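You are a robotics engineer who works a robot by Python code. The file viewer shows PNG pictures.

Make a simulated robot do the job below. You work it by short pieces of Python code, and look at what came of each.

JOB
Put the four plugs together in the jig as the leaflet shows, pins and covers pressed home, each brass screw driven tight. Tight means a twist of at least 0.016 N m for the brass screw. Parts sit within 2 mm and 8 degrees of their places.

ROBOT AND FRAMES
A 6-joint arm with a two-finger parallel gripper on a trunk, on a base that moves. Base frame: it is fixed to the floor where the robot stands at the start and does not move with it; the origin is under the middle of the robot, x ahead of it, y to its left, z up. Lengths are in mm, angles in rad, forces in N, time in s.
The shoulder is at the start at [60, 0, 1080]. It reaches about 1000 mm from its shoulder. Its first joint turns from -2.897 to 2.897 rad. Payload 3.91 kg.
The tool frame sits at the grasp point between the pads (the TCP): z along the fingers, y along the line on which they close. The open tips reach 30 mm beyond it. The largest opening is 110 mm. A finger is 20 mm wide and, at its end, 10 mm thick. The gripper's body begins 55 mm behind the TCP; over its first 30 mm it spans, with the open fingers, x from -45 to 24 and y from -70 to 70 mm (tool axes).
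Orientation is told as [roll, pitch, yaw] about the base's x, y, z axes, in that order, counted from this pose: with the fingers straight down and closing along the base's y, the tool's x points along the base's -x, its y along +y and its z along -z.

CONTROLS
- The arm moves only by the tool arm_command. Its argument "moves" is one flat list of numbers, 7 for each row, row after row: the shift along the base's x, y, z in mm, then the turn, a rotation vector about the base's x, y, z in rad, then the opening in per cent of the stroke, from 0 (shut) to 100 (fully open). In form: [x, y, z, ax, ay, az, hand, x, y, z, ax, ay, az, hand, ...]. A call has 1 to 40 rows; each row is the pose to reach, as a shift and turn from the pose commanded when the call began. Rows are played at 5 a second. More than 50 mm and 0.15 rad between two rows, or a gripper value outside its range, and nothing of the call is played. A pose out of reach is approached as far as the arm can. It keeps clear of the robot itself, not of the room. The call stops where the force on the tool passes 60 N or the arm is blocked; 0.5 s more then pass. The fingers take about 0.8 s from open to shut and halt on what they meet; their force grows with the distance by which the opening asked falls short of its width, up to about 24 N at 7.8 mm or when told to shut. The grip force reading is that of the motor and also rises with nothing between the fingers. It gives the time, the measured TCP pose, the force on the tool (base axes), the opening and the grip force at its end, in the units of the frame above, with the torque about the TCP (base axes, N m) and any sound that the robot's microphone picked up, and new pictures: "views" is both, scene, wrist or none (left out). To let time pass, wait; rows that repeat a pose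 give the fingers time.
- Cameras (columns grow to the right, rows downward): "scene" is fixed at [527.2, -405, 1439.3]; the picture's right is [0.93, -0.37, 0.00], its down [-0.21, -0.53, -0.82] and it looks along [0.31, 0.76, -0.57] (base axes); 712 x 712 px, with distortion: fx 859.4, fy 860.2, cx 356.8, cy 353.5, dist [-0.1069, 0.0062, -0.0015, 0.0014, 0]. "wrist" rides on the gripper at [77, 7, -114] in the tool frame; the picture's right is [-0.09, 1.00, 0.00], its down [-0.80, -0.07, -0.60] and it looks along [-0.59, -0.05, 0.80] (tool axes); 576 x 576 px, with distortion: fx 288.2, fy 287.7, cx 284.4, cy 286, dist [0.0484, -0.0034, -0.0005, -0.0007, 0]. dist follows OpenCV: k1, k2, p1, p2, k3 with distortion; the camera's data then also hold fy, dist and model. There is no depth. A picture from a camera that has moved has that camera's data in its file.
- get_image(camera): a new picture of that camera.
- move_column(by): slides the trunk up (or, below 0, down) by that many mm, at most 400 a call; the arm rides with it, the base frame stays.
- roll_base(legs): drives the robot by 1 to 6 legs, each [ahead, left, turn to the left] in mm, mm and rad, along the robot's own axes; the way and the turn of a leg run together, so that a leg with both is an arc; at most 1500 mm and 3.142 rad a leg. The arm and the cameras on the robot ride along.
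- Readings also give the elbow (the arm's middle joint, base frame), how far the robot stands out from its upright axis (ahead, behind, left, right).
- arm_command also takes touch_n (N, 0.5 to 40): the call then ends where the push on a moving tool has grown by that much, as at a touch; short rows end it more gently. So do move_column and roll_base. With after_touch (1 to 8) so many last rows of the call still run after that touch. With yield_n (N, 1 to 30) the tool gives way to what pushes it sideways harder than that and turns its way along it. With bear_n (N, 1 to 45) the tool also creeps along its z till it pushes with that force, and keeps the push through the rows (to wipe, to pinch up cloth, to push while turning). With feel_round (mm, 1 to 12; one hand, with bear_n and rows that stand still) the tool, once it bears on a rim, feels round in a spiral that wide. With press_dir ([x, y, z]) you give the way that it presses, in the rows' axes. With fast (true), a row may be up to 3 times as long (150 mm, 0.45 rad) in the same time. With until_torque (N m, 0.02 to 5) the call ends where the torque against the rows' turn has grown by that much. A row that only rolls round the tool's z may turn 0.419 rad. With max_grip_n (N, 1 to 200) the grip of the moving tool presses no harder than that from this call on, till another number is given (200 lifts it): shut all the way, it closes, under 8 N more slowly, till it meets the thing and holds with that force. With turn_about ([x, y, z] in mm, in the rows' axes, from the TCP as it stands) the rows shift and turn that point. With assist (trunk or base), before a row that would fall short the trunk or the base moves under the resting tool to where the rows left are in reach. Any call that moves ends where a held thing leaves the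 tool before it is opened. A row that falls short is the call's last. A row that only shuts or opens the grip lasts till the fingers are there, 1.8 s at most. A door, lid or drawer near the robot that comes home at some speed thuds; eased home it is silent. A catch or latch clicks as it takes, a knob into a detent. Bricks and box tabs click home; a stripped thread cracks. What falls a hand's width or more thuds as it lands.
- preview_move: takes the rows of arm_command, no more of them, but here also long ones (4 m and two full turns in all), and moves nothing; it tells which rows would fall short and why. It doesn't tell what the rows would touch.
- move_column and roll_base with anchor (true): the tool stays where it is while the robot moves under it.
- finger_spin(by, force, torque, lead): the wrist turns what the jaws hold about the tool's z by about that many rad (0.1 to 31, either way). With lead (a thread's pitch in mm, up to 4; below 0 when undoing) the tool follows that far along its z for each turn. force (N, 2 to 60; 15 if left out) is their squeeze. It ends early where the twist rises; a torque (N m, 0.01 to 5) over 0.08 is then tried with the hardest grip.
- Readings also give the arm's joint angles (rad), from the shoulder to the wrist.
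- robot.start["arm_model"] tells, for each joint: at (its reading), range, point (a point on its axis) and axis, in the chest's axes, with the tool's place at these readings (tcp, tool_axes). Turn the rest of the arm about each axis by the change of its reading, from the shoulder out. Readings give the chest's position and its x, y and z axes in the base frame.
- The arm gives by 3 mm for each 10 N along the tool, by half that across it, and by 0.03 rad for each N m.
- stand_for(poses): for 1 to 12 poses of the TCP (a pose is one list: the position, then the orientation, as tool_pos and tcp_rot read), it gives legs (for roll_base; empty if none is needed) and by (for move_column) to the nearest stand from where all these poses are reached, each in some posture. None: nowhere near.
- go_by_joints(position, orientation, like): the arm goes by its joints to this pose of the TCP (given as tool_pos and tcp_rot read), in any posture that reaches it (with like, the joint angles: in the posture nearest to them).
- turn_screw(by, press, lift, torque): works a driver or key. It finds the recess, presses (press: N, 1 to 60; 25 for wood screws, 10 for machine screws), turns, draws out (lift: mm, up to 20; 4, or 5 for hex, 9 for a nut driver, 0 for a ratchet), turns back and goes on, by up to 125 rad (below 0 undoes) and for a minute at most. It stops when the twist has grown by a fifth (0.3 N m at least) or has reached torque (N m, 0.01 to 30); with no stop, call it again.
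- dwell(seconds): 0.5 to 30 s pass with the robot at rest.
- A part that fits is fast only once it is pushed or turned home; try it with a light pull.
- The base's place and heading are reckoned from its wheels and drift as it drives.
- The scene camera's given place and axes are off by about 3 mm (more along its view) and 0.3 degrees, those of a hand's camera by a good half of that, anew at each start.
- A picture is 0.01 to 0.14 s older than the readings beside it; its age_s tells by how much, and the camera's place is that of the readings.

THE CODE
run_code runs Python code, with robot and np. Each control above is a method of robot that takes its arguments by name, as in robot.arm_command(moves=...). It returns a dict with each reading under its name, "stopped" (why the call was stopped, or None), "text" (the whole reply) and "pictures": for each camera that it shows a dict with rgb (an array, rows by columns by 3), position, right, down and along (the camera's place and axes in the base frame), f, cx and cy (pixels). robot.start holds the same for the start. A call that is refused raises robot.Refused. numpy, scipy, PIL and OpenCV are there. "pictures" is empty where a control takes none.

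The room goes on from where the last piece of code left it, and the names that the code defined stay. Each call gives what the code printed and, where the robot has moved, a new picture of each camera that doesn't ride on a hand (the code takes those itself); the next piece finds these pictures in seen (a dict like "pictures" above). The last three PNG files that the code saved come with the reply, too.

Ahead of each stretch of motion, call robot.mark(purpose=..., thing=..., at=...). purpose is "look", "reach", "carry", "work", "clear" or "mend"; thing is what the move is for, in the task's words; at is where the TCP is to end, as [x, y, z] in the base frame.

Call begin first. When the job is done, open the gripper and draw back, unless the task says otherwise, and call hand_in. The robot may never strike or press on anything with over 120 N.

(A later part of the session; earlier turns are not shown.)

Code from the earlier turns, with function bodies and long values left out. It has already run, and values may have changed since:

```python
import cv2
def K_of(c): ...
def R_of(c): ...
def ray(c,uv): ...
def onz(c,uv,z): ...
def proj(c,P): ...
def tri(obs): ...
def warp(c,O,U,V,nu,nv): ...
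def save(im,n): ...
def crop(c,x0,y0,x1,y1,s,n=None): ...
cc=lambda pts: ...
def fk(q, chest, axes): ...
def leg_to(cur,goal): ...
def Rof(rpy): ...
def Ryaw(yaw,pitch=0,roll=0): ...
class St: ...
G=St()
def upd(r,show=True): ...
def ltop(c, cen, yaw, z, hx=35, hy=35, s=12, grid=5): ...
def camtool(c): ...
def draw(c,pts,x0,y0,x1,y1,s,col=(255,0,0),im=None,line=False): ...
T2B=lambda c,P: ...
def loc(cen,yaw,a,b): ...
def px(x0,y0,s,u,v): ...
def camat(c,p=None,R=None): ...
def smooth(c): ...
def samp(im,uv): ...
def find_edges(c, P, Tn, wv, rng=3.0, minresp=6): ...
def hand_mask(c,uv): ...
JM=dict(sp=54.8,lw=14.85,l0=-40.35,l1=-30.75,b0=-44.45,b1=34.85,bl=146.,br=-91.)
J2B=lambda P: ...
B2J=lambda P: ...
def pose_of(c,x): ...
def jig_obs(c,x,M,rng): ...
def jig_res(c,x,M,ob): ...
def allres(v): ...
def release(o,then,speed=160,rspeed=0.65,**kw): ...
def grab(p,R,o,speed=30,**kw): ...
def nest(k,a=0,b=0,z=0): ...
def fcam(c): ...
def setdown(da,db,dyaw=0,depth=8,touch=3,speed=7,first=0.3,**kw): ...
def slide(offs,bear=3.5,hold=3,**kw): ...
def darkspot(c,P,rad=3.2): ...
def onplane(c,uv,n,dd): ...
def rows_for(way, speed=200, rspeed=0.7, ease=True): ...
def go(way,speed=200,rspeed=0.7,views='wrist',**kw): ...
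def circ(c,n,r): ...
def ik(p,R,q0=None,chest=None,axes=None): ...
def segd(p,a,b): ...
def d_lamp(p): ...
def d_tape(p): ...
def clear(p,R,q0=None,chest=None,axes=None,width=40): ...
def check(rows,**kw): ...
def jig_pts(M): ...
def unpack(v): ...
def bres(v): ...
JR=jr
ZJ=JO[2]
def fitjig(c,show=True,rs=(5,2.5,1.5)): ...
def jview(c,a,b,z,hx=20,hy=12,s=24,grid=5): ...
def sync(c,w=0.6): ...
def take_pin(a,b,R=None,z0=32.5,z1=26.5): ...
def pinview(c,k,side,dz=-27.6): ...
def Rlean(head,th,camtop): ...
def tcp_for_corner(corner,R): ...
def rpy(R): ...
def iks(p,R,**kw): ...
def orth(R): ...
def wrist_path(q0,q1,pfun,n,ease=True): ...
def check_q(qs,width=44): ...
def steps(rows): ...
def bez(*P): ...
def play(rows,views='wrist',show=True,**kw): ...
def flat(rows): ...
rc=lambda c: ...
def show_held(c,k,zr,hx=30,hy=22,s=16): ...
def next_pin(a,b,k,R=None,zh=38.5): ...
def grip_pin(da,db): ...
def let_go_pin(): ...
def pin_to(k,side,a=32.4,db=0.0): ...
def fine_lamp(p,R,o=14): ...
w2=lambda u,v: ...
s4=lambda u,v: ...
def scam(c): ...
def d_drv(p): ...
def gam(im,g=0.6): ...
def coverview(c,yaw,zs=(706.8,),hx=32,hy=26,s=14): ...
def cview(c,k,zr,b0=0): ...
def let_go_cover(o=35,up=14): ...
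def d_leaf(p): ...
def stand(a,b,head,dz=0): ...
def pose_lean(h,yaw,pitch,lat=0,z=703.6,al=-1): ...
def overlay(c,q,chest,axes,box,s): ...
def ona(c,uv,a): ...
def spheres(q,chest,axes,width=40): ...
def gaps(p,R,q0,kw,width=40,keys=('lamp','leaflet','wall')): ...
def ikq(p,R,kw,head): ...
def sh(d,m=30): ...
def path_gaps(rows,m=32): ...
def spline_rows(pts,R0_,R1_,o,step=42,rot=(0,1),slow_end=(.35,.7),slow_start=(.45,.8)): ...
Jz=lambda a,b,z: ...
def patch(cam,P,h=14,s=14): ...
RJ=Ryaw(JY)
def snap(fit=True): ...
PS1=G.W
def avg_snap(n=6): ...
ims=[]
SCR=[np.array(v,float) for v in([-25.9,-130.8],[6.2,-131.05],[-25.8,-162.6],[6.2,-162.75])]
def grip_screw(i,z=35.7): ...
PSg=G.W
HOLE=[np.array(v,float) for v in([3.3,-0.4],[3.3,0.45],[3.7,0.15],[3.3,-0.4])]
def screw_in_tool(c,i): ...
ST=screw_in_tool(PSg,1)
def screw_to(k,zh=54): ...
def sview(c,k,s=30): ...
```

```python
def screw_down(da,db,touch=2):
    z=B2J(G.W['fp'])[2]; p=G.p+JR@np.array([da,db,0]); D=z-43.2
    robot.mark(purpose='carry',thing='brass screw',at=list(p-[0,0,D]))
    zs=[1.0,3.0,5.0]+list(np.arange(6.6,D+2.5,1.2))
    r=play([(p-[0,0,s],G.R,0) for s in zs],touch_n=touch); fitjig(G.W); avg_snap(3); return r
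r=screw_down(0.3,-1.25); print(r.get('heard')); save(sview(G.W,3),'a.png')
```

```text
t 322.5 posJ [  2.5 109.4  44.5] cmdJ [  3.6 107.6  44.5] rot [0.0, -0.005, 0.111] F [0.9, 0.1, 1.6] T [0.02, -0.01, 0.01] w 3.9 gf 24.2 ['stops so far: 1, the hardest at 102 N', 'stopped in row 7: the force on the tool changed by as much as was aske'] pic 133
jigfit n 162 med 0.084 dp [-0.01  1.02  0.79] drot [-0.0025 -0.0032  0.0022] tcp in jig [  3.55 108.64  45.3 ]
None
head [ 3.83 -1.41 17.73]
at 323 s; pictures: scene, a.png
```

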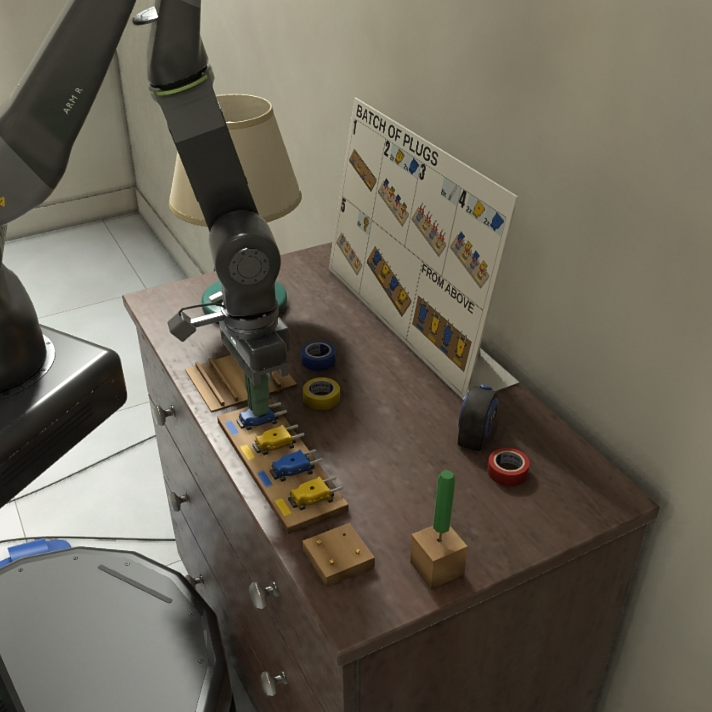

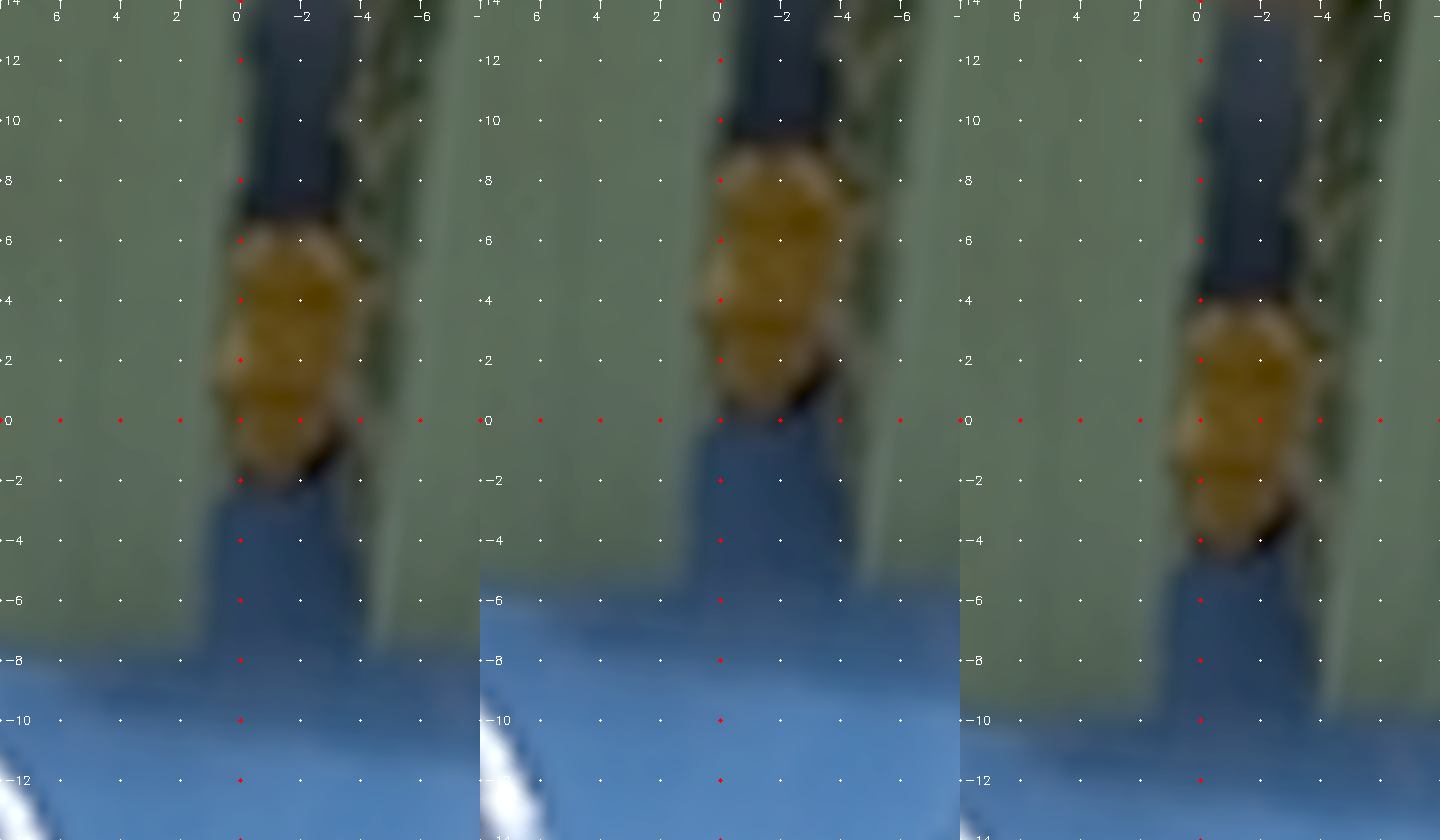

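```python
r=slide([(-0.25,0.5),(-0.5,1.0)],bear=2.5,hold=3); avg_snap(3); print(r.get('heard')); save(sview(G.W,3),'a.png')
```

```text
t 323.7 posJ [  3.3 109.2  45.9] cmdJ [  3.1 108.6  45.9] rot [0.0, -0.005, 0.111] F [0.3, -0.6, 1.9] T [-0.01, 0.0, 0.01] w 3.9 gf 24.0 ['mean force: [0.18, -0.36, 1.54]', 'stops so far: 1, the hardest at 102 N'] pic 134
jigfit n 161 med 0.085 dp [ 0.8   0.83 -0.68] drot [-0.0032 -0.0037  0.002 ] tcp in jig [  3.85 109.45  45.23]
None
head [ 4.15 -0.62 17.67]
at 324 s; pictures: scene, a.png
```

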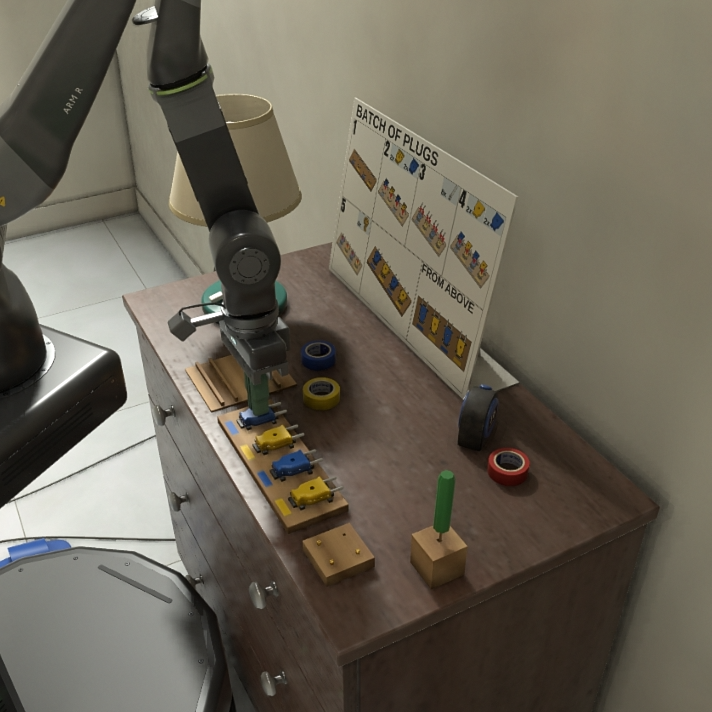

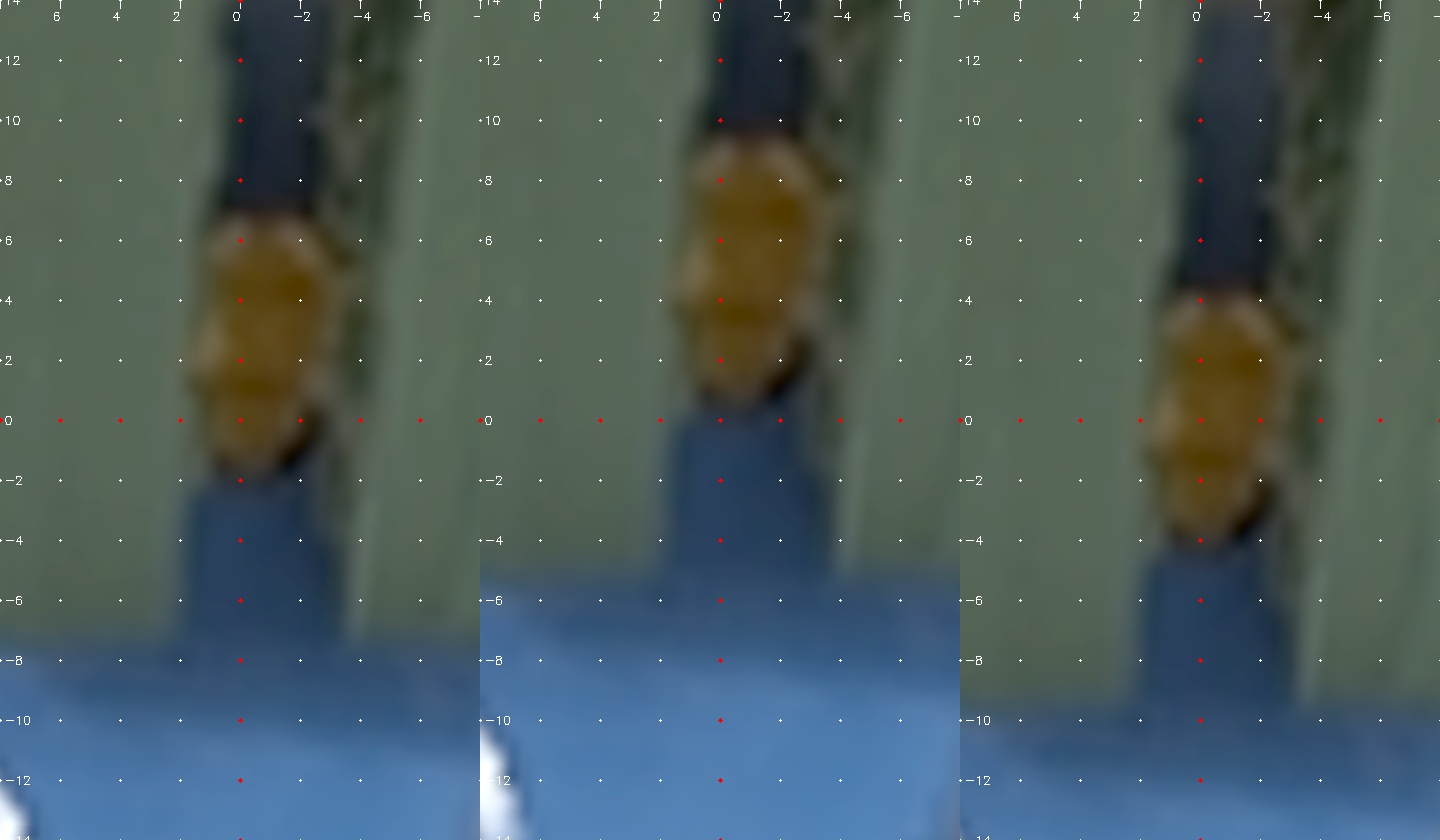

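```python
y=2*JM['sp']
save(np.hstack([gam(jview(G.pics[i],-8,y,13.2,hx=20,hy=16,s=18,grid=2),.75) for i in(132,133,134)]),'a.png')
# the empty hole, seen in earlier pictures
def hview(c,k,zs=(13.2,),s=40): return np.hstack([gam(jview(c,HOLE[k][0],(k-1)*JM['sp']+HOLE[k][1],z,hx=5,hy=5,s=s,grid=1),.55) for z in zs])
save(np.hstack([hview(G.pics[128],2),hview(G.pics[122],3),hview(PS1,0),hview(G.pics[115],0)]),'b.png')
for c in (G.pics[128],G.pics[122],PS1,G.pics[115]): print(B2J(fcam(c)['position']).round(1))
```

```text
[-48.   61.2 177.2]
[ 25.   43.4 179.4]
[ -72.2 -123.9  164.2]
[-73.9 -48.3 164.6]
at 324 s; pictures: a.png, b.png
```

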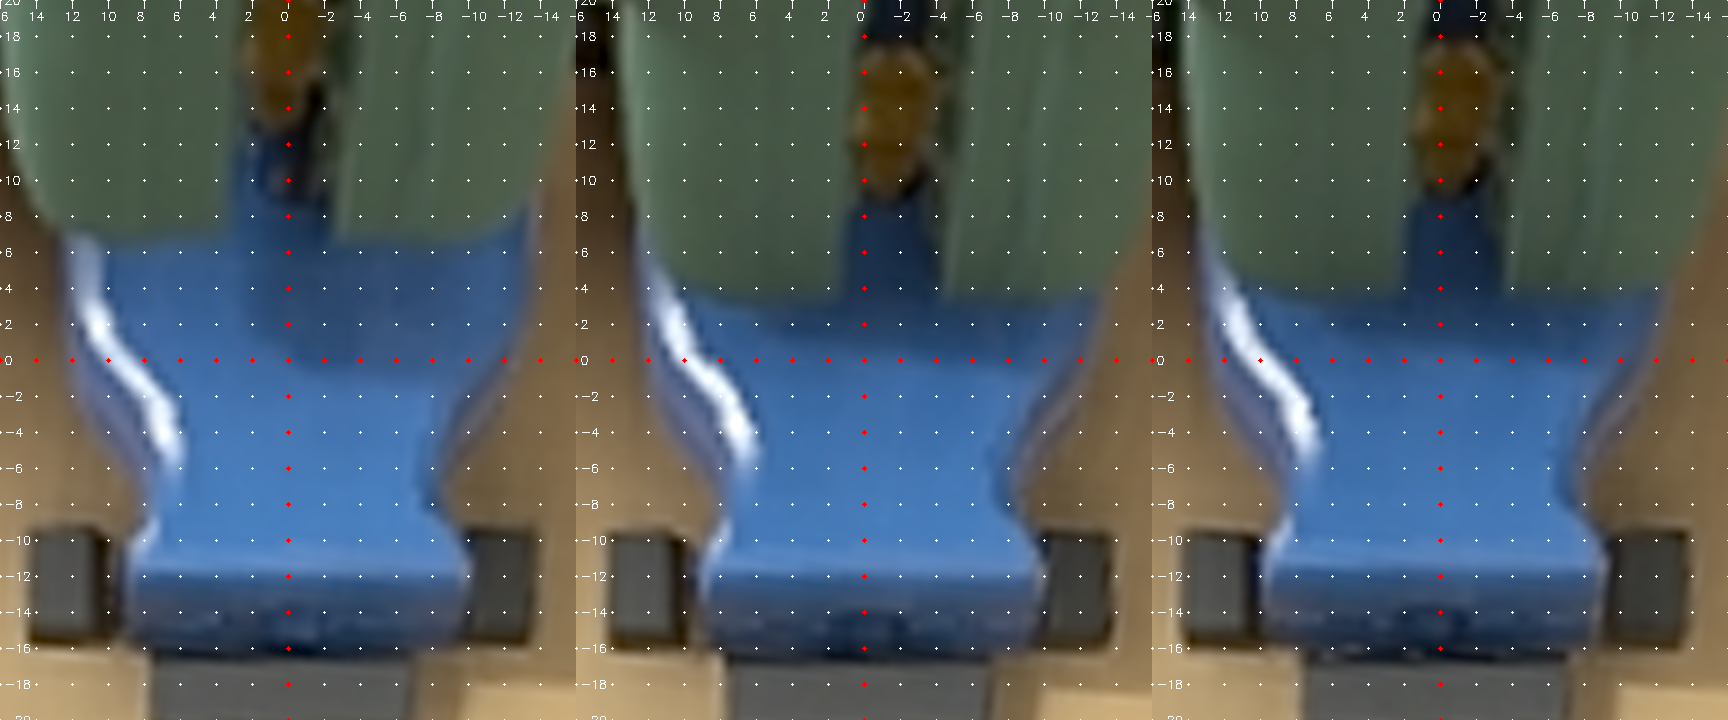

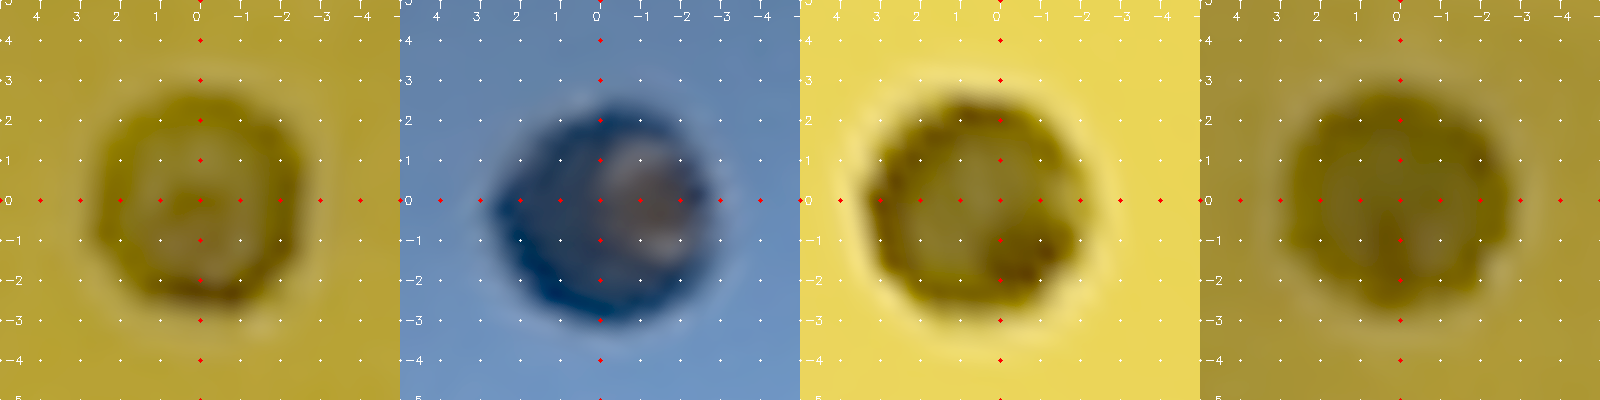

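```python
offs=[(-0.4,0.4),(-0.8,0.8),(-1.15,1.2),(-1.5,1.3),(-1.3,1.65),(-0.9,1.55),(-0.85,1.15),(-1.1,1.1)]
r=slide(offs,bear=2.5,hold=2); avg_snap(3); print(r.get('heard')); save(sview(G.W,3),'a.png')
save(np.hstack([gam(jview(G.pics[i],-8,y,13.2,hx=20,hy=16,s=18,grid=2),.75) for i in(134,135)]),'b.png')
```

```text
t 325.9 posJ [  2.6 110.4  43.5] cmdJ [  2.  109.7  43.5] rot [0.0, -0.003, 0.11] F [0.3, -0.5, 2.1] T [-0.05, 0.0, -0.01] w 3.9 gf 23.5 ['mean force: [0.86, -0.53, 1.99]', 'stops so far: 1, the hardest at 102 N'] pic 135
jigfit n 160 med 0.088 dp [ 0.46  1.18 -0.51] drot [-0.0034 -0.0024  0.0017] tcp in jig [  2.41 110.9   43.  ]
None
head [ 2.67  0.83 15.43]
at 326 s; pictures: scene, a.png, b.png
```

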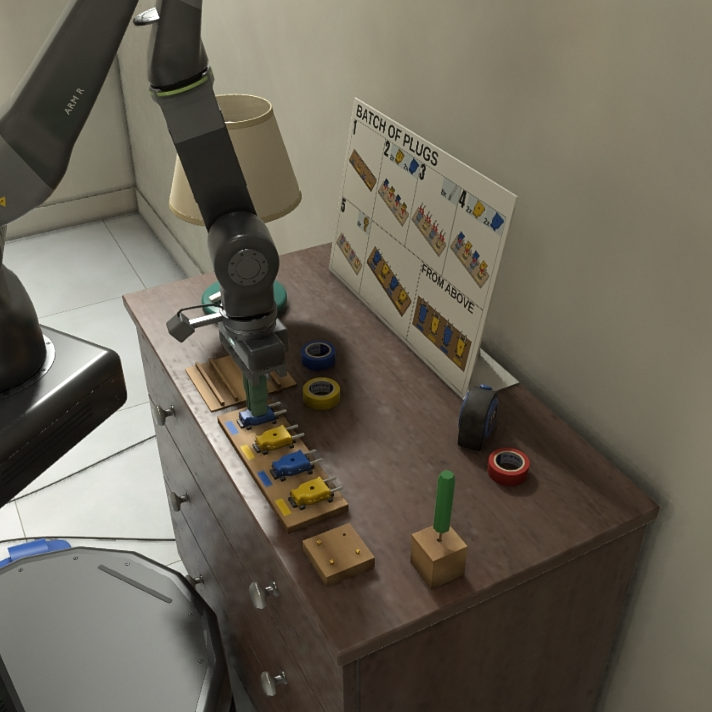

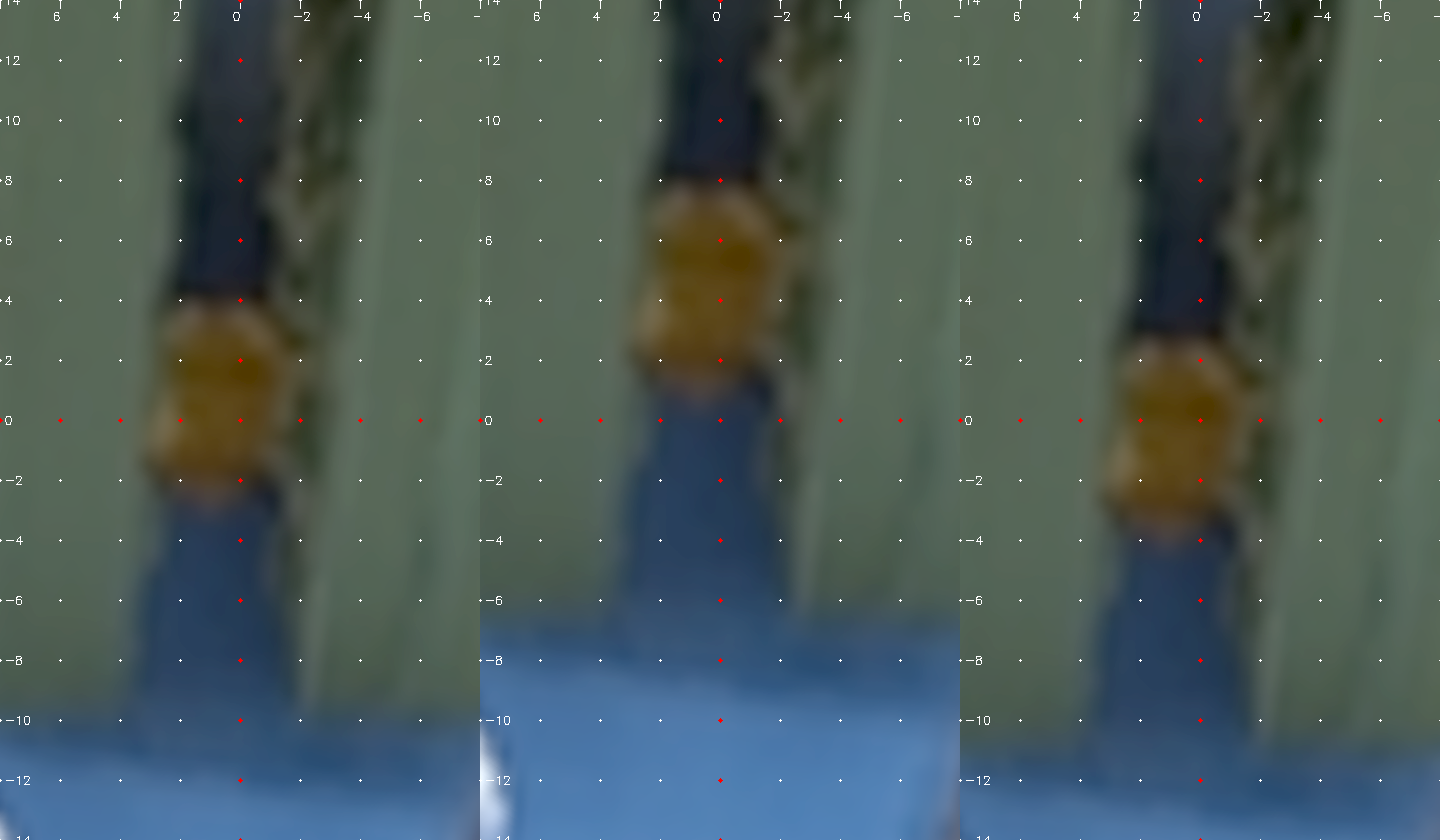

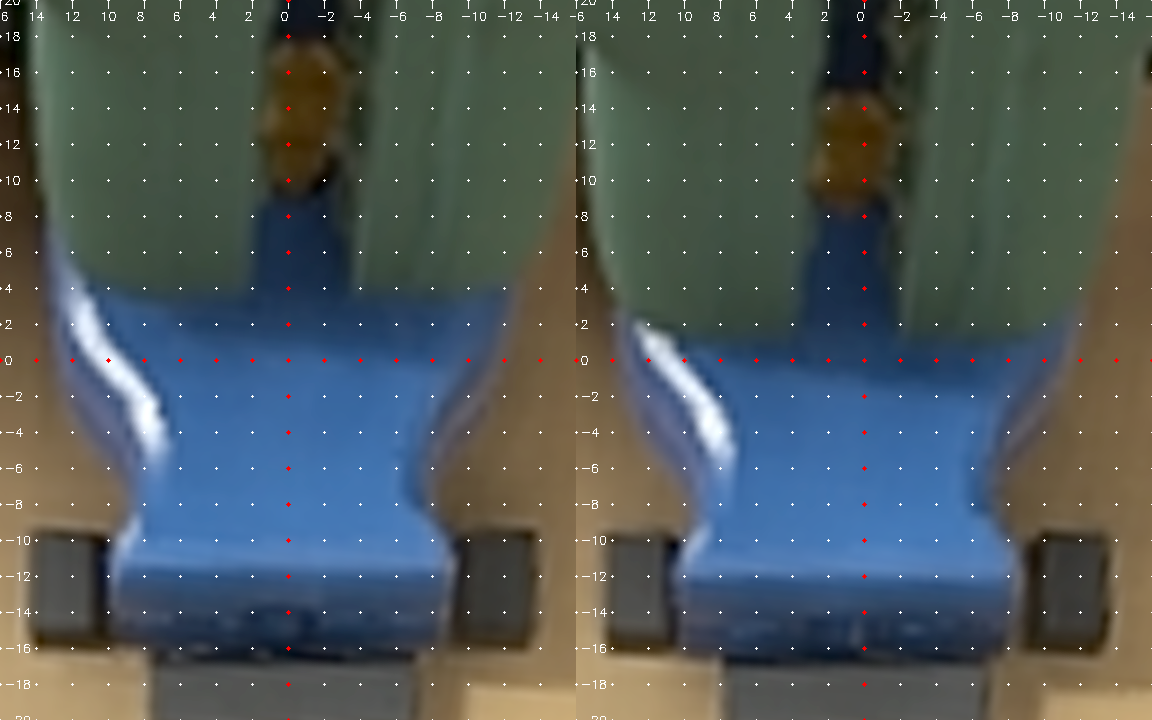

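```python
def let_go_screw(k):
    robot.mark(purpose='clear',thing='brass screw',at=list(G.p+[0,0,13]))
    F=G.last['ft_force'][2]; sink=0.3*max(0,F); p0=G.p.copy()+[0,0,.3]; G.p=G.p-[0,0,sink]
    rows=[(p0,G.R,0),(p0,G.R,10),(p0+[0,0,.7],G.R,10),(p0+[0,0,6],G.R,10),(p0+[0,0,13],G.R,12)]
    r=play(rows); fitjig(G.W); avg_snap(3); G.p[2]+=0.6*(G.W['fp'][2]-G.p[2]); print(r.get('heard'))
    y=(k-1)*JM['sp']; save(np.hstack([gam(jview(G.W,3,y,z,hx=8,hy=7,s=40,grid=1),.7) for z in(13.2,)]+[cv2.resize(gam(jview(G.W,3,y,13.2,hx=32,hy=28,s=10,grid=0),.7),(560,640))]),'b.png'); return r
r=let_go_screw(3)
```

```text
t 327.9 posJ [  1.9 110.8  56.6] cmdJ [  2.  109.7  56.8] rot [0.003, 0.001, 0.11] F [-0.4, 0.3, 1.0] T [-0.01, -0.01, 0.04] w 11.7 gf 0.1 ['stops so far: 1, the hardest at 102 N'] pic 136
jigfit n 168 med 0.078 dp [ 0.8   1.33 -0.72] drot [ 0.0018 -0.0005  0.0026] tcp in jig [  2.75 111.05  56.09]
None
at 328 s; pictures: scene, b.png
```

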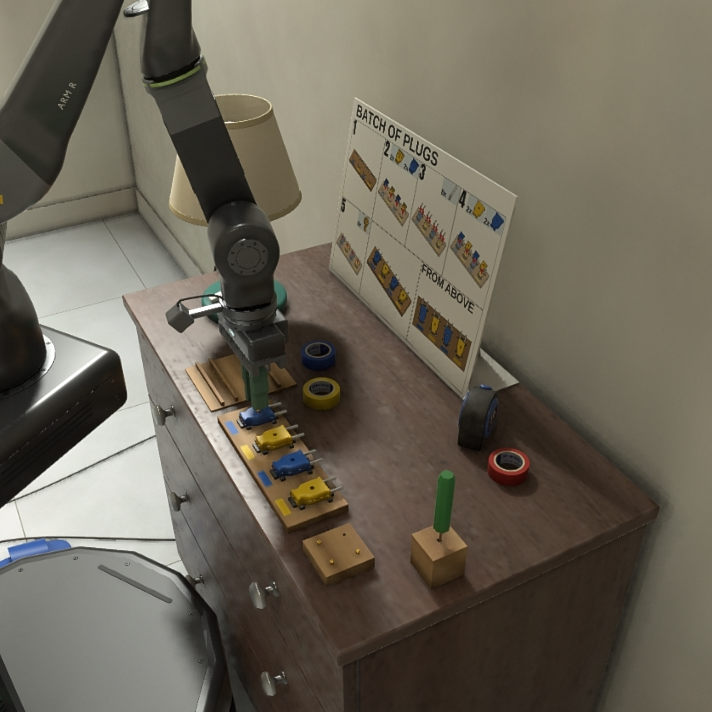

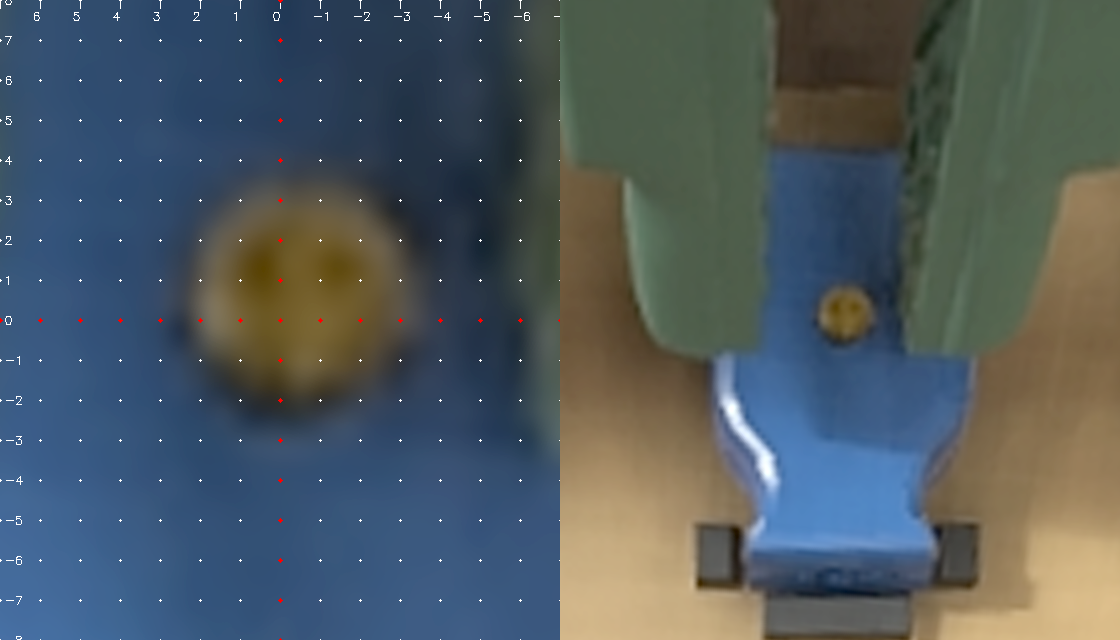

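```python
def to_screw(i):
    off=(G.W['fp']-G.W['cp'])*[1,1,0]
    hv=J2B([*(SCR[i]+[0,.25]),49])-off*.8; d=hv-G.p;d[2]=0;d/=np.linalg.norm(d)
    robot.mark(purpose='reach',thing='brass screw',at=list(J2B([*SCR[i],35.6])))
    rows=rows_for([(hv-d*10+[0,0,7],RJ,14),(hv,RJ,14,60)],speed=180); ck=check(rows); assert min(v[0] for v in ck.values())>12,ck
    r=play(rows); fitjig(G.W); avg_snap(2); return jview(G.W,*SCR[i],8,hx=6,hy=6,s=40,grid=1)
A=to_screw(0); save(A,'b.png')
# confirm that the head is where it was before gripping
def head_ok(c,i):
    im=jview(c,*SCR[i],8,hx=6,hy=6,s=10,grid=0).astype(float); m=(im[...,2]<0.42*im[...,0])&(im[...,1]>0.62*im[...,0]); v,u=np.nonzero(m)
    print('head px',m.sum(),'at',(6-v.mean()/10).round(2),(6-u.mean()/10).round(2)); return m.sum()>500 and abs(6-v.mean()/10)<1.2 and abs(6-u.mean()/10)<1.2
assert head_ok(G.W,0)
r=grip_screw(0); ST=screw_in_tool(G.W,0); print(ST)
r=screw_to(2,zh=52.5); save(sview(G.W,2),'a.png')
```

```text
t 330.2 posJ [ -27.6 -132.2   48.8] cmdJ [ -26.5 -131.6   49. ] rot [0.0, 0.002, 0.104] F [0.1, -0.8, 0.0] T [0.01, 0.02, 0.03] w 13.9 gf 0.0 ['stops so far: 1, the hardest at 102 N'] pic 137
jigfit n 107 med 0.14 dp [-0.41  0.43  0.3 ] drot [ 0.     -0.0002 -0.0034] tcp in jig [ -26.95 -131.18   49.3 ]
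head px 5381 at -0.09 -2.21
Traceback (most recent call last):
  File "code154", line 12, in <module>
    assert head_ok(G.W,0)
           ~~~~~~~^^^^^^^
AssertionError
at 330 s; pictures: scene, b.png
```

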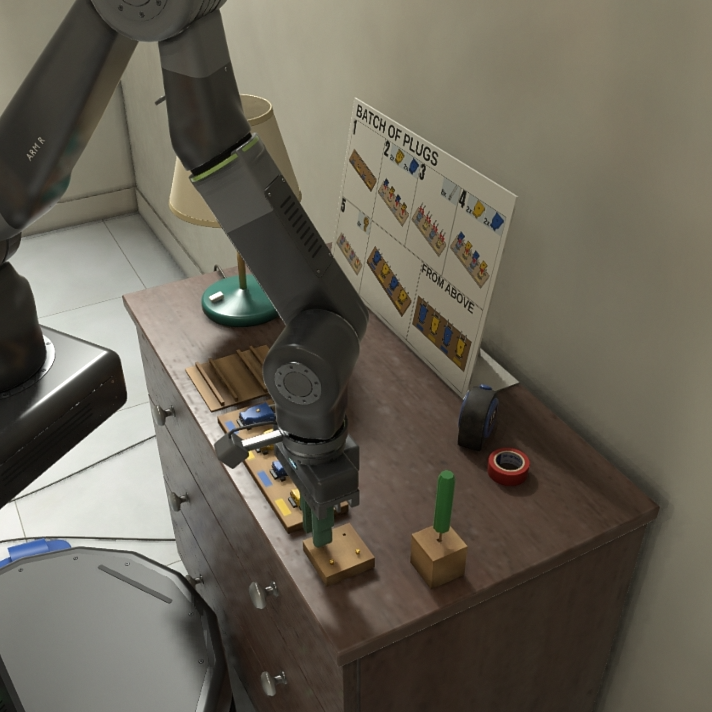

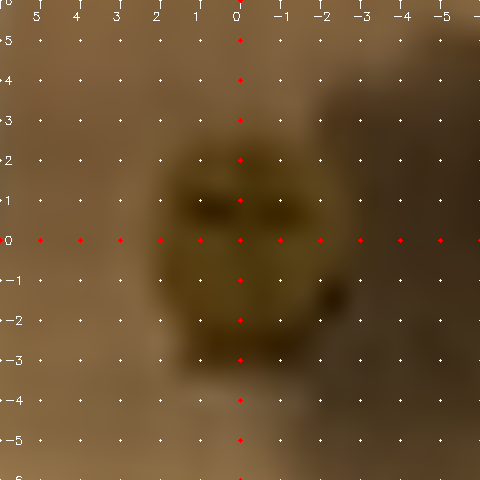

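```python
SCR[0]=SCR[0]+[0,-0.2]
r=grip_screw(0); ST=screw_in_tool(G.W,0); print(ST)
r=screw_to(2,zh=52.5); save(sview(G.W,2),'a.png')
def plugview(c,k): return gam(jview(c,-8,(k-1)*JM['sp'],13.2,hx=20,hy=16,s=18,grid=2),.75)
save(plugview(G.W,2),'b.png')
```

```text
shift [  1.04   0.43 -13.6 ]
t 332.0 posJ [ -25.9 -130.7   33.4] cmdJ [ -25.5 -131.2   35.4] rot [0.002, 0.002, 0.104] F [-0.4, 0.7, 0.8] T [-0.01, 0.0, 0.0] w 3.8 gf 23.8 ['stops so far: 1, the hardest at 102 N'] pic 138
jigfit n 89 med 0.095 dp [ 0.8   0.97 -1.19] drot [ 0.0026  0.0017 -0.0017] tcp in jig [ -24.7  -130.21   34.2 ]
[ 1.15684773 -0.85729362 26.2023962 ]
t 334.5 posJ [ 3.2 55.1 53.1] cmdJ [ 4.3 55.2 52.5] rot [0.0, 0.003, 0.104] F [-0.8, 0.2, -0.4] T [-0.01, -0.02, 0.01] w 3.8 gf 23.7 ['stops so far: 1, the hardest at 102 N'] pic 139
jigfit n 218 med 0.082 dp [-0.36  0.53  1.32] drot [-0.0003  0.0038 -0.0028] tcp in jig [ 3.93 55.75 53.82]
[0.955, 0.833, 0.0, 1.979, -0.002, 0.332, -0.363]
head [ 2.67 -0.   27.62]
at 335 s; pictures: scene, a.png, b.png
```

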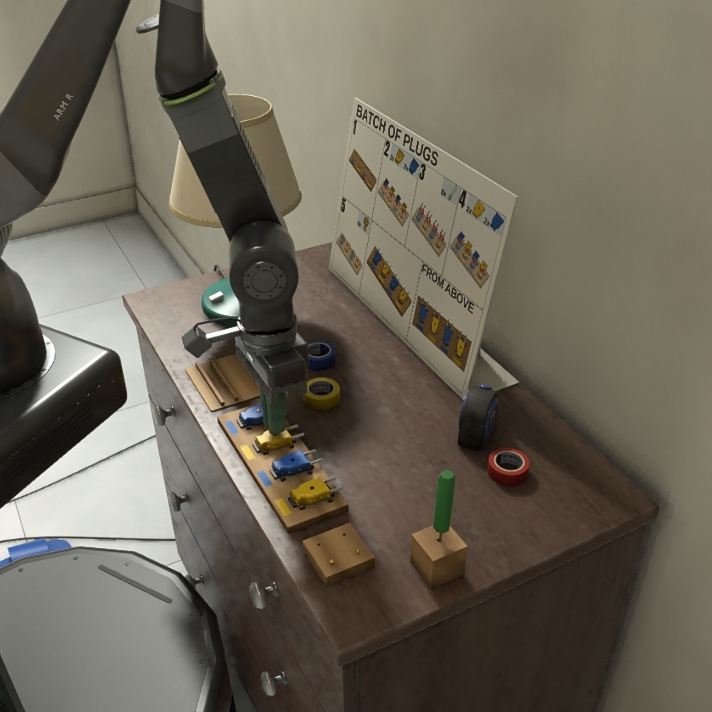

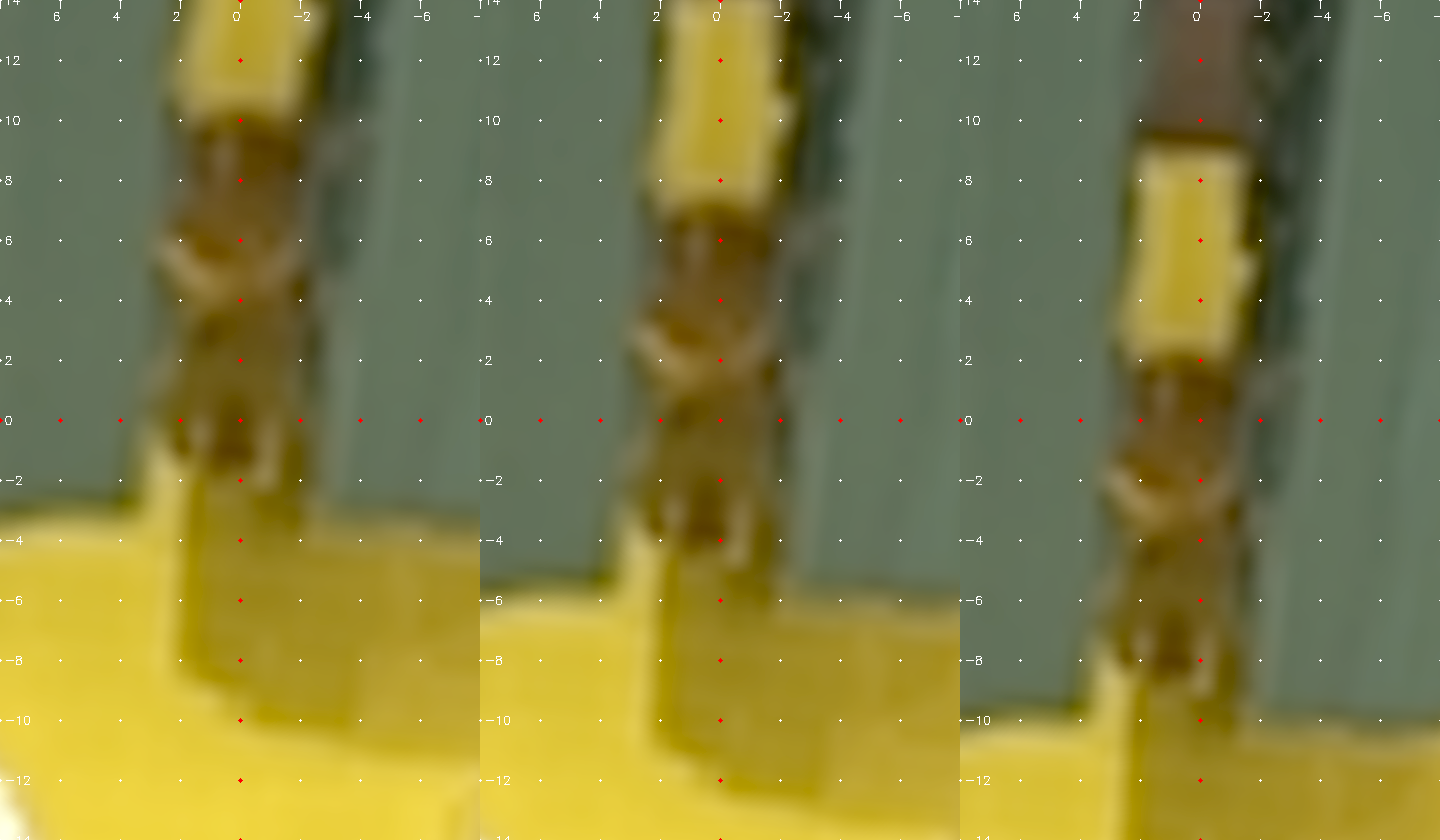

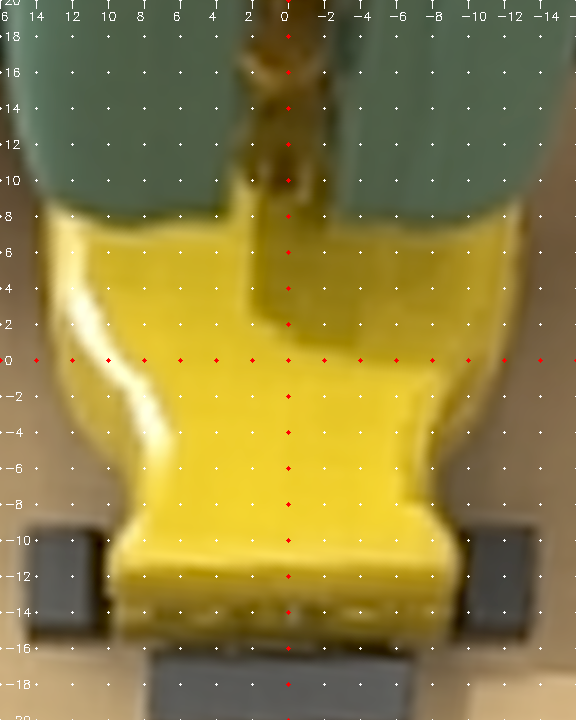

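```python
ST=np.array([1.3,-0.2,26.2])
r=screw_down(1.15,-0.3); print(r.get('heard')); save(sview(G.W,2),'a.png'); save(plugview(G.W,2),'b.png')
```

```text
t 336.3 posJ [ 4.9 54.7 46. ] cmdJ [ 5.4 54.9 46. ] rot [0.0, 0.002, 0.104] F [-0.3, 0.3, 0.4] T [0.0, -0.01, -0.03] w 3.8 gf 23.7 ['stops so far: 1, the hardest at 102 N', 'stopped in row 6: the force on the tool changed by as much as was aske'] pic 140
jigfit n 215 med 0.084 dp [-0.06 -0.14 -0.51] drot [-0.0005  0.003  -0.003 ] tcp in jig [ 5.39 54.78 45.5 ]
None
head [ 4.01 -0.32 19.31]
at 336 s; pictures: scene, a.png, b.png
```

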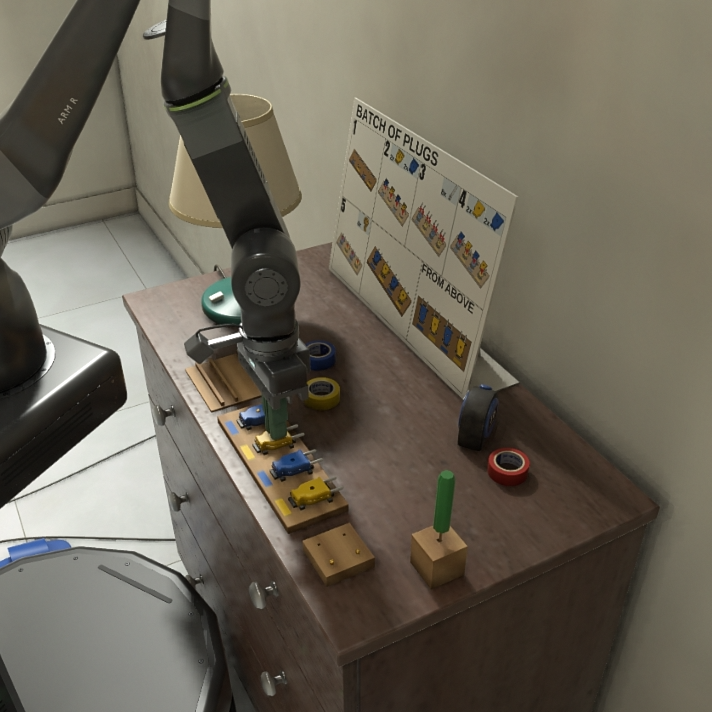

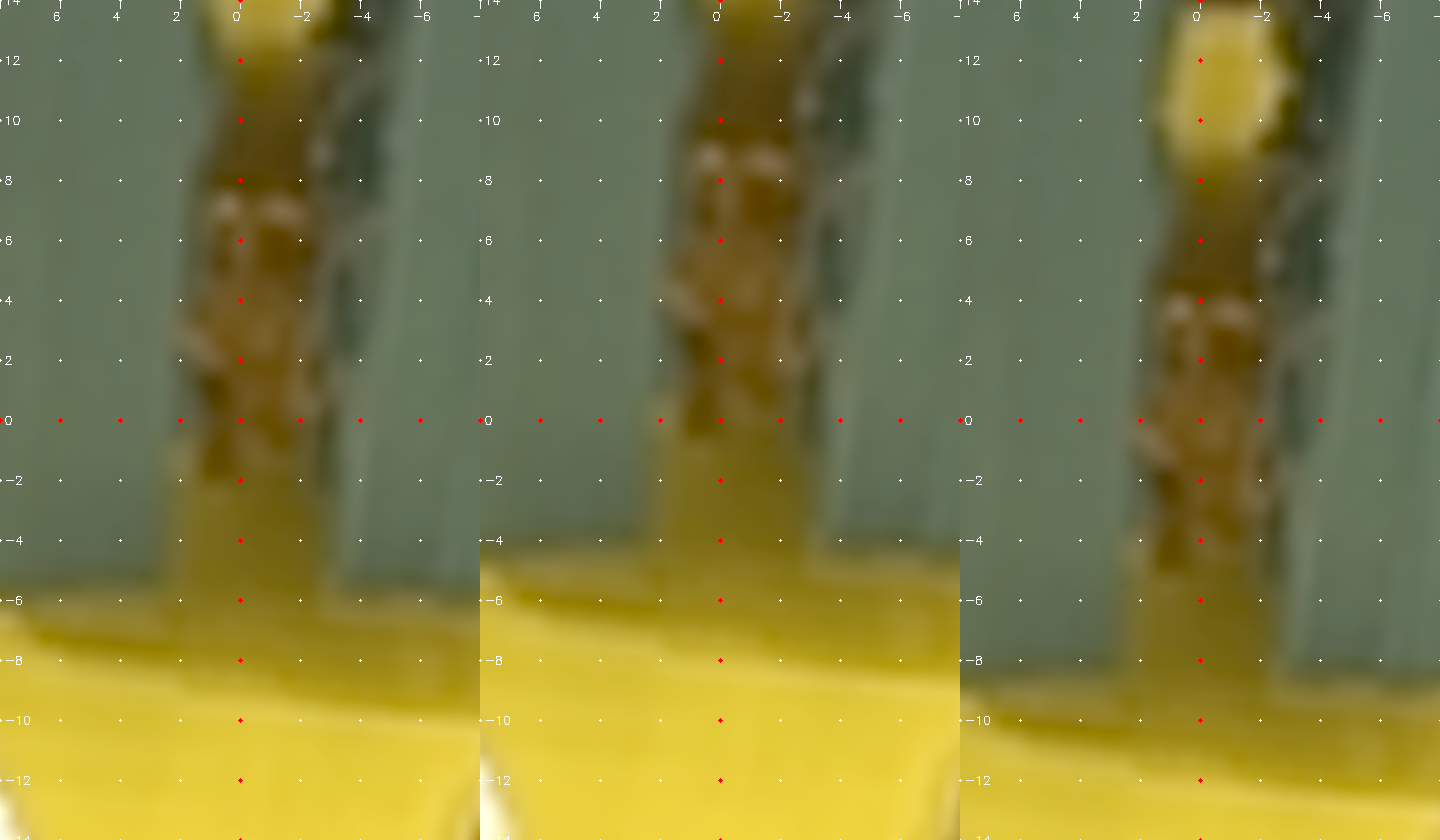

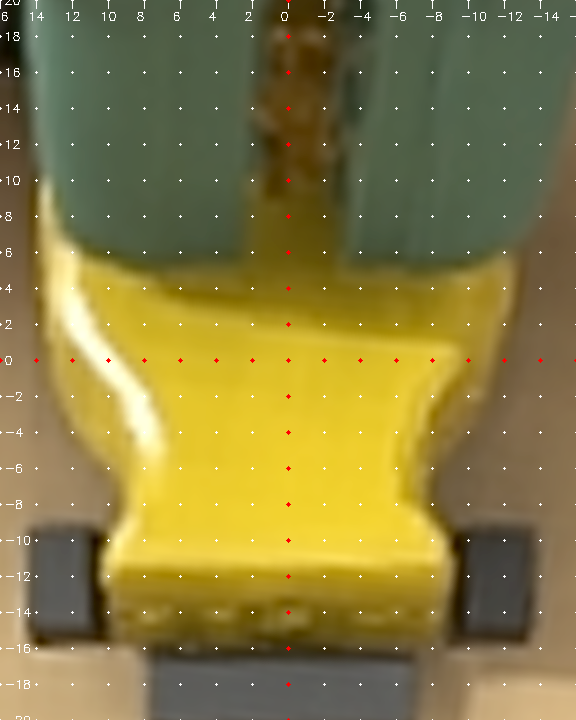

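```python
avg_snap(10)
def tview(c,z=27,s=36): # view in the tool's frame: up = away from the camera
    cam=camat(c,np.zeros(3),Ryaw(0)); return ltop(cam,[0,0],0,-z,hx=12,hy=5,s=s,grid=1)
def norm(im):
    f=im.astype(float); lo,hi=np.percentile(f,1),np.percentile(f,97); return (255*np.clip((f-lo)/(hi-lo),0,1)**.8).astype(np.uint8)
save(np.hstack([norm(tview(G.pics[i])) for i in(132,138,139,140)]),'a.png')
```

```text
at 336 s; pictures: a.png
```

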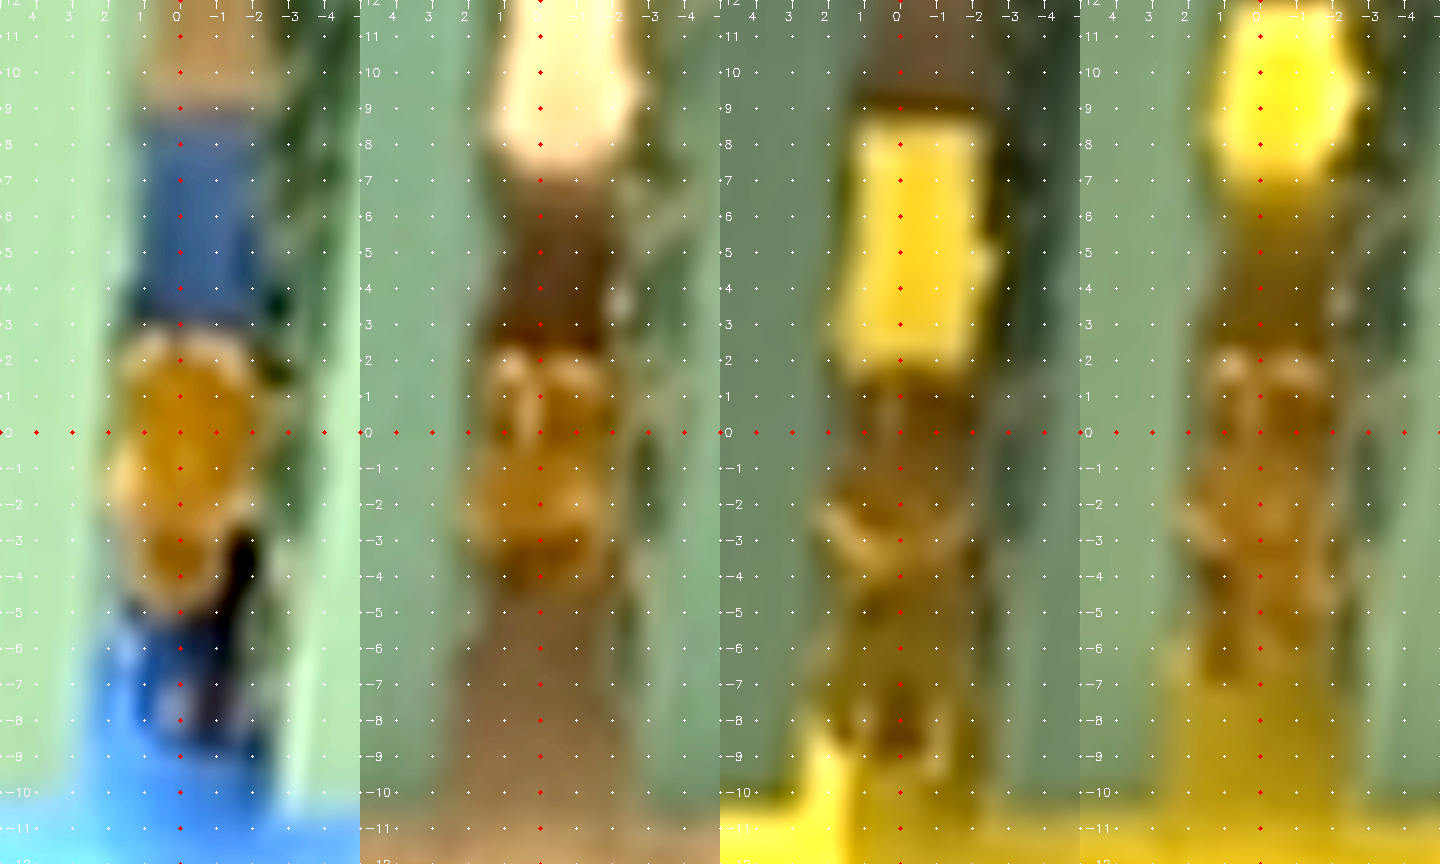

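```python
offs=[(-0.1,0.45),(-0.25,0.9),(-0.6,1.1),(-0.5,1.4),(-0.1,1.35),(0.05,1.0),(-0.25,0.9)]
r=slide(offs,bear=2.5,hold=2); avg_snap(3); print(r.get('heard')); save(sview(G.W,2),'a.png'); save(plugview(G.W,2),'b.png')
```

```text
t 338.2 posJ [ 3.9 57.5 44.3] cmdJ [ 5.2 55.8 44.3] rot [0.0, 0.003, 0.104] F [-0.4, -0.4, 2.6] T [-0.03, -0.02, 0.0] w 3.8 gf 24.0 ['mean force: [0.51, -0.28, 2.04]', 'stops so far: 1, the hardest at 102 N'] pic 141
jigfit n 211 med 0.068 dp [-0.51  0.41  0.95] drot [-0.0007  0.0037 -0.0031] tcp in jig [ 4.68 56.23 45.26]
None
head [ 3.28  1.13 19.06]
at 338 s; pictures: scene, a.png, b.png
```

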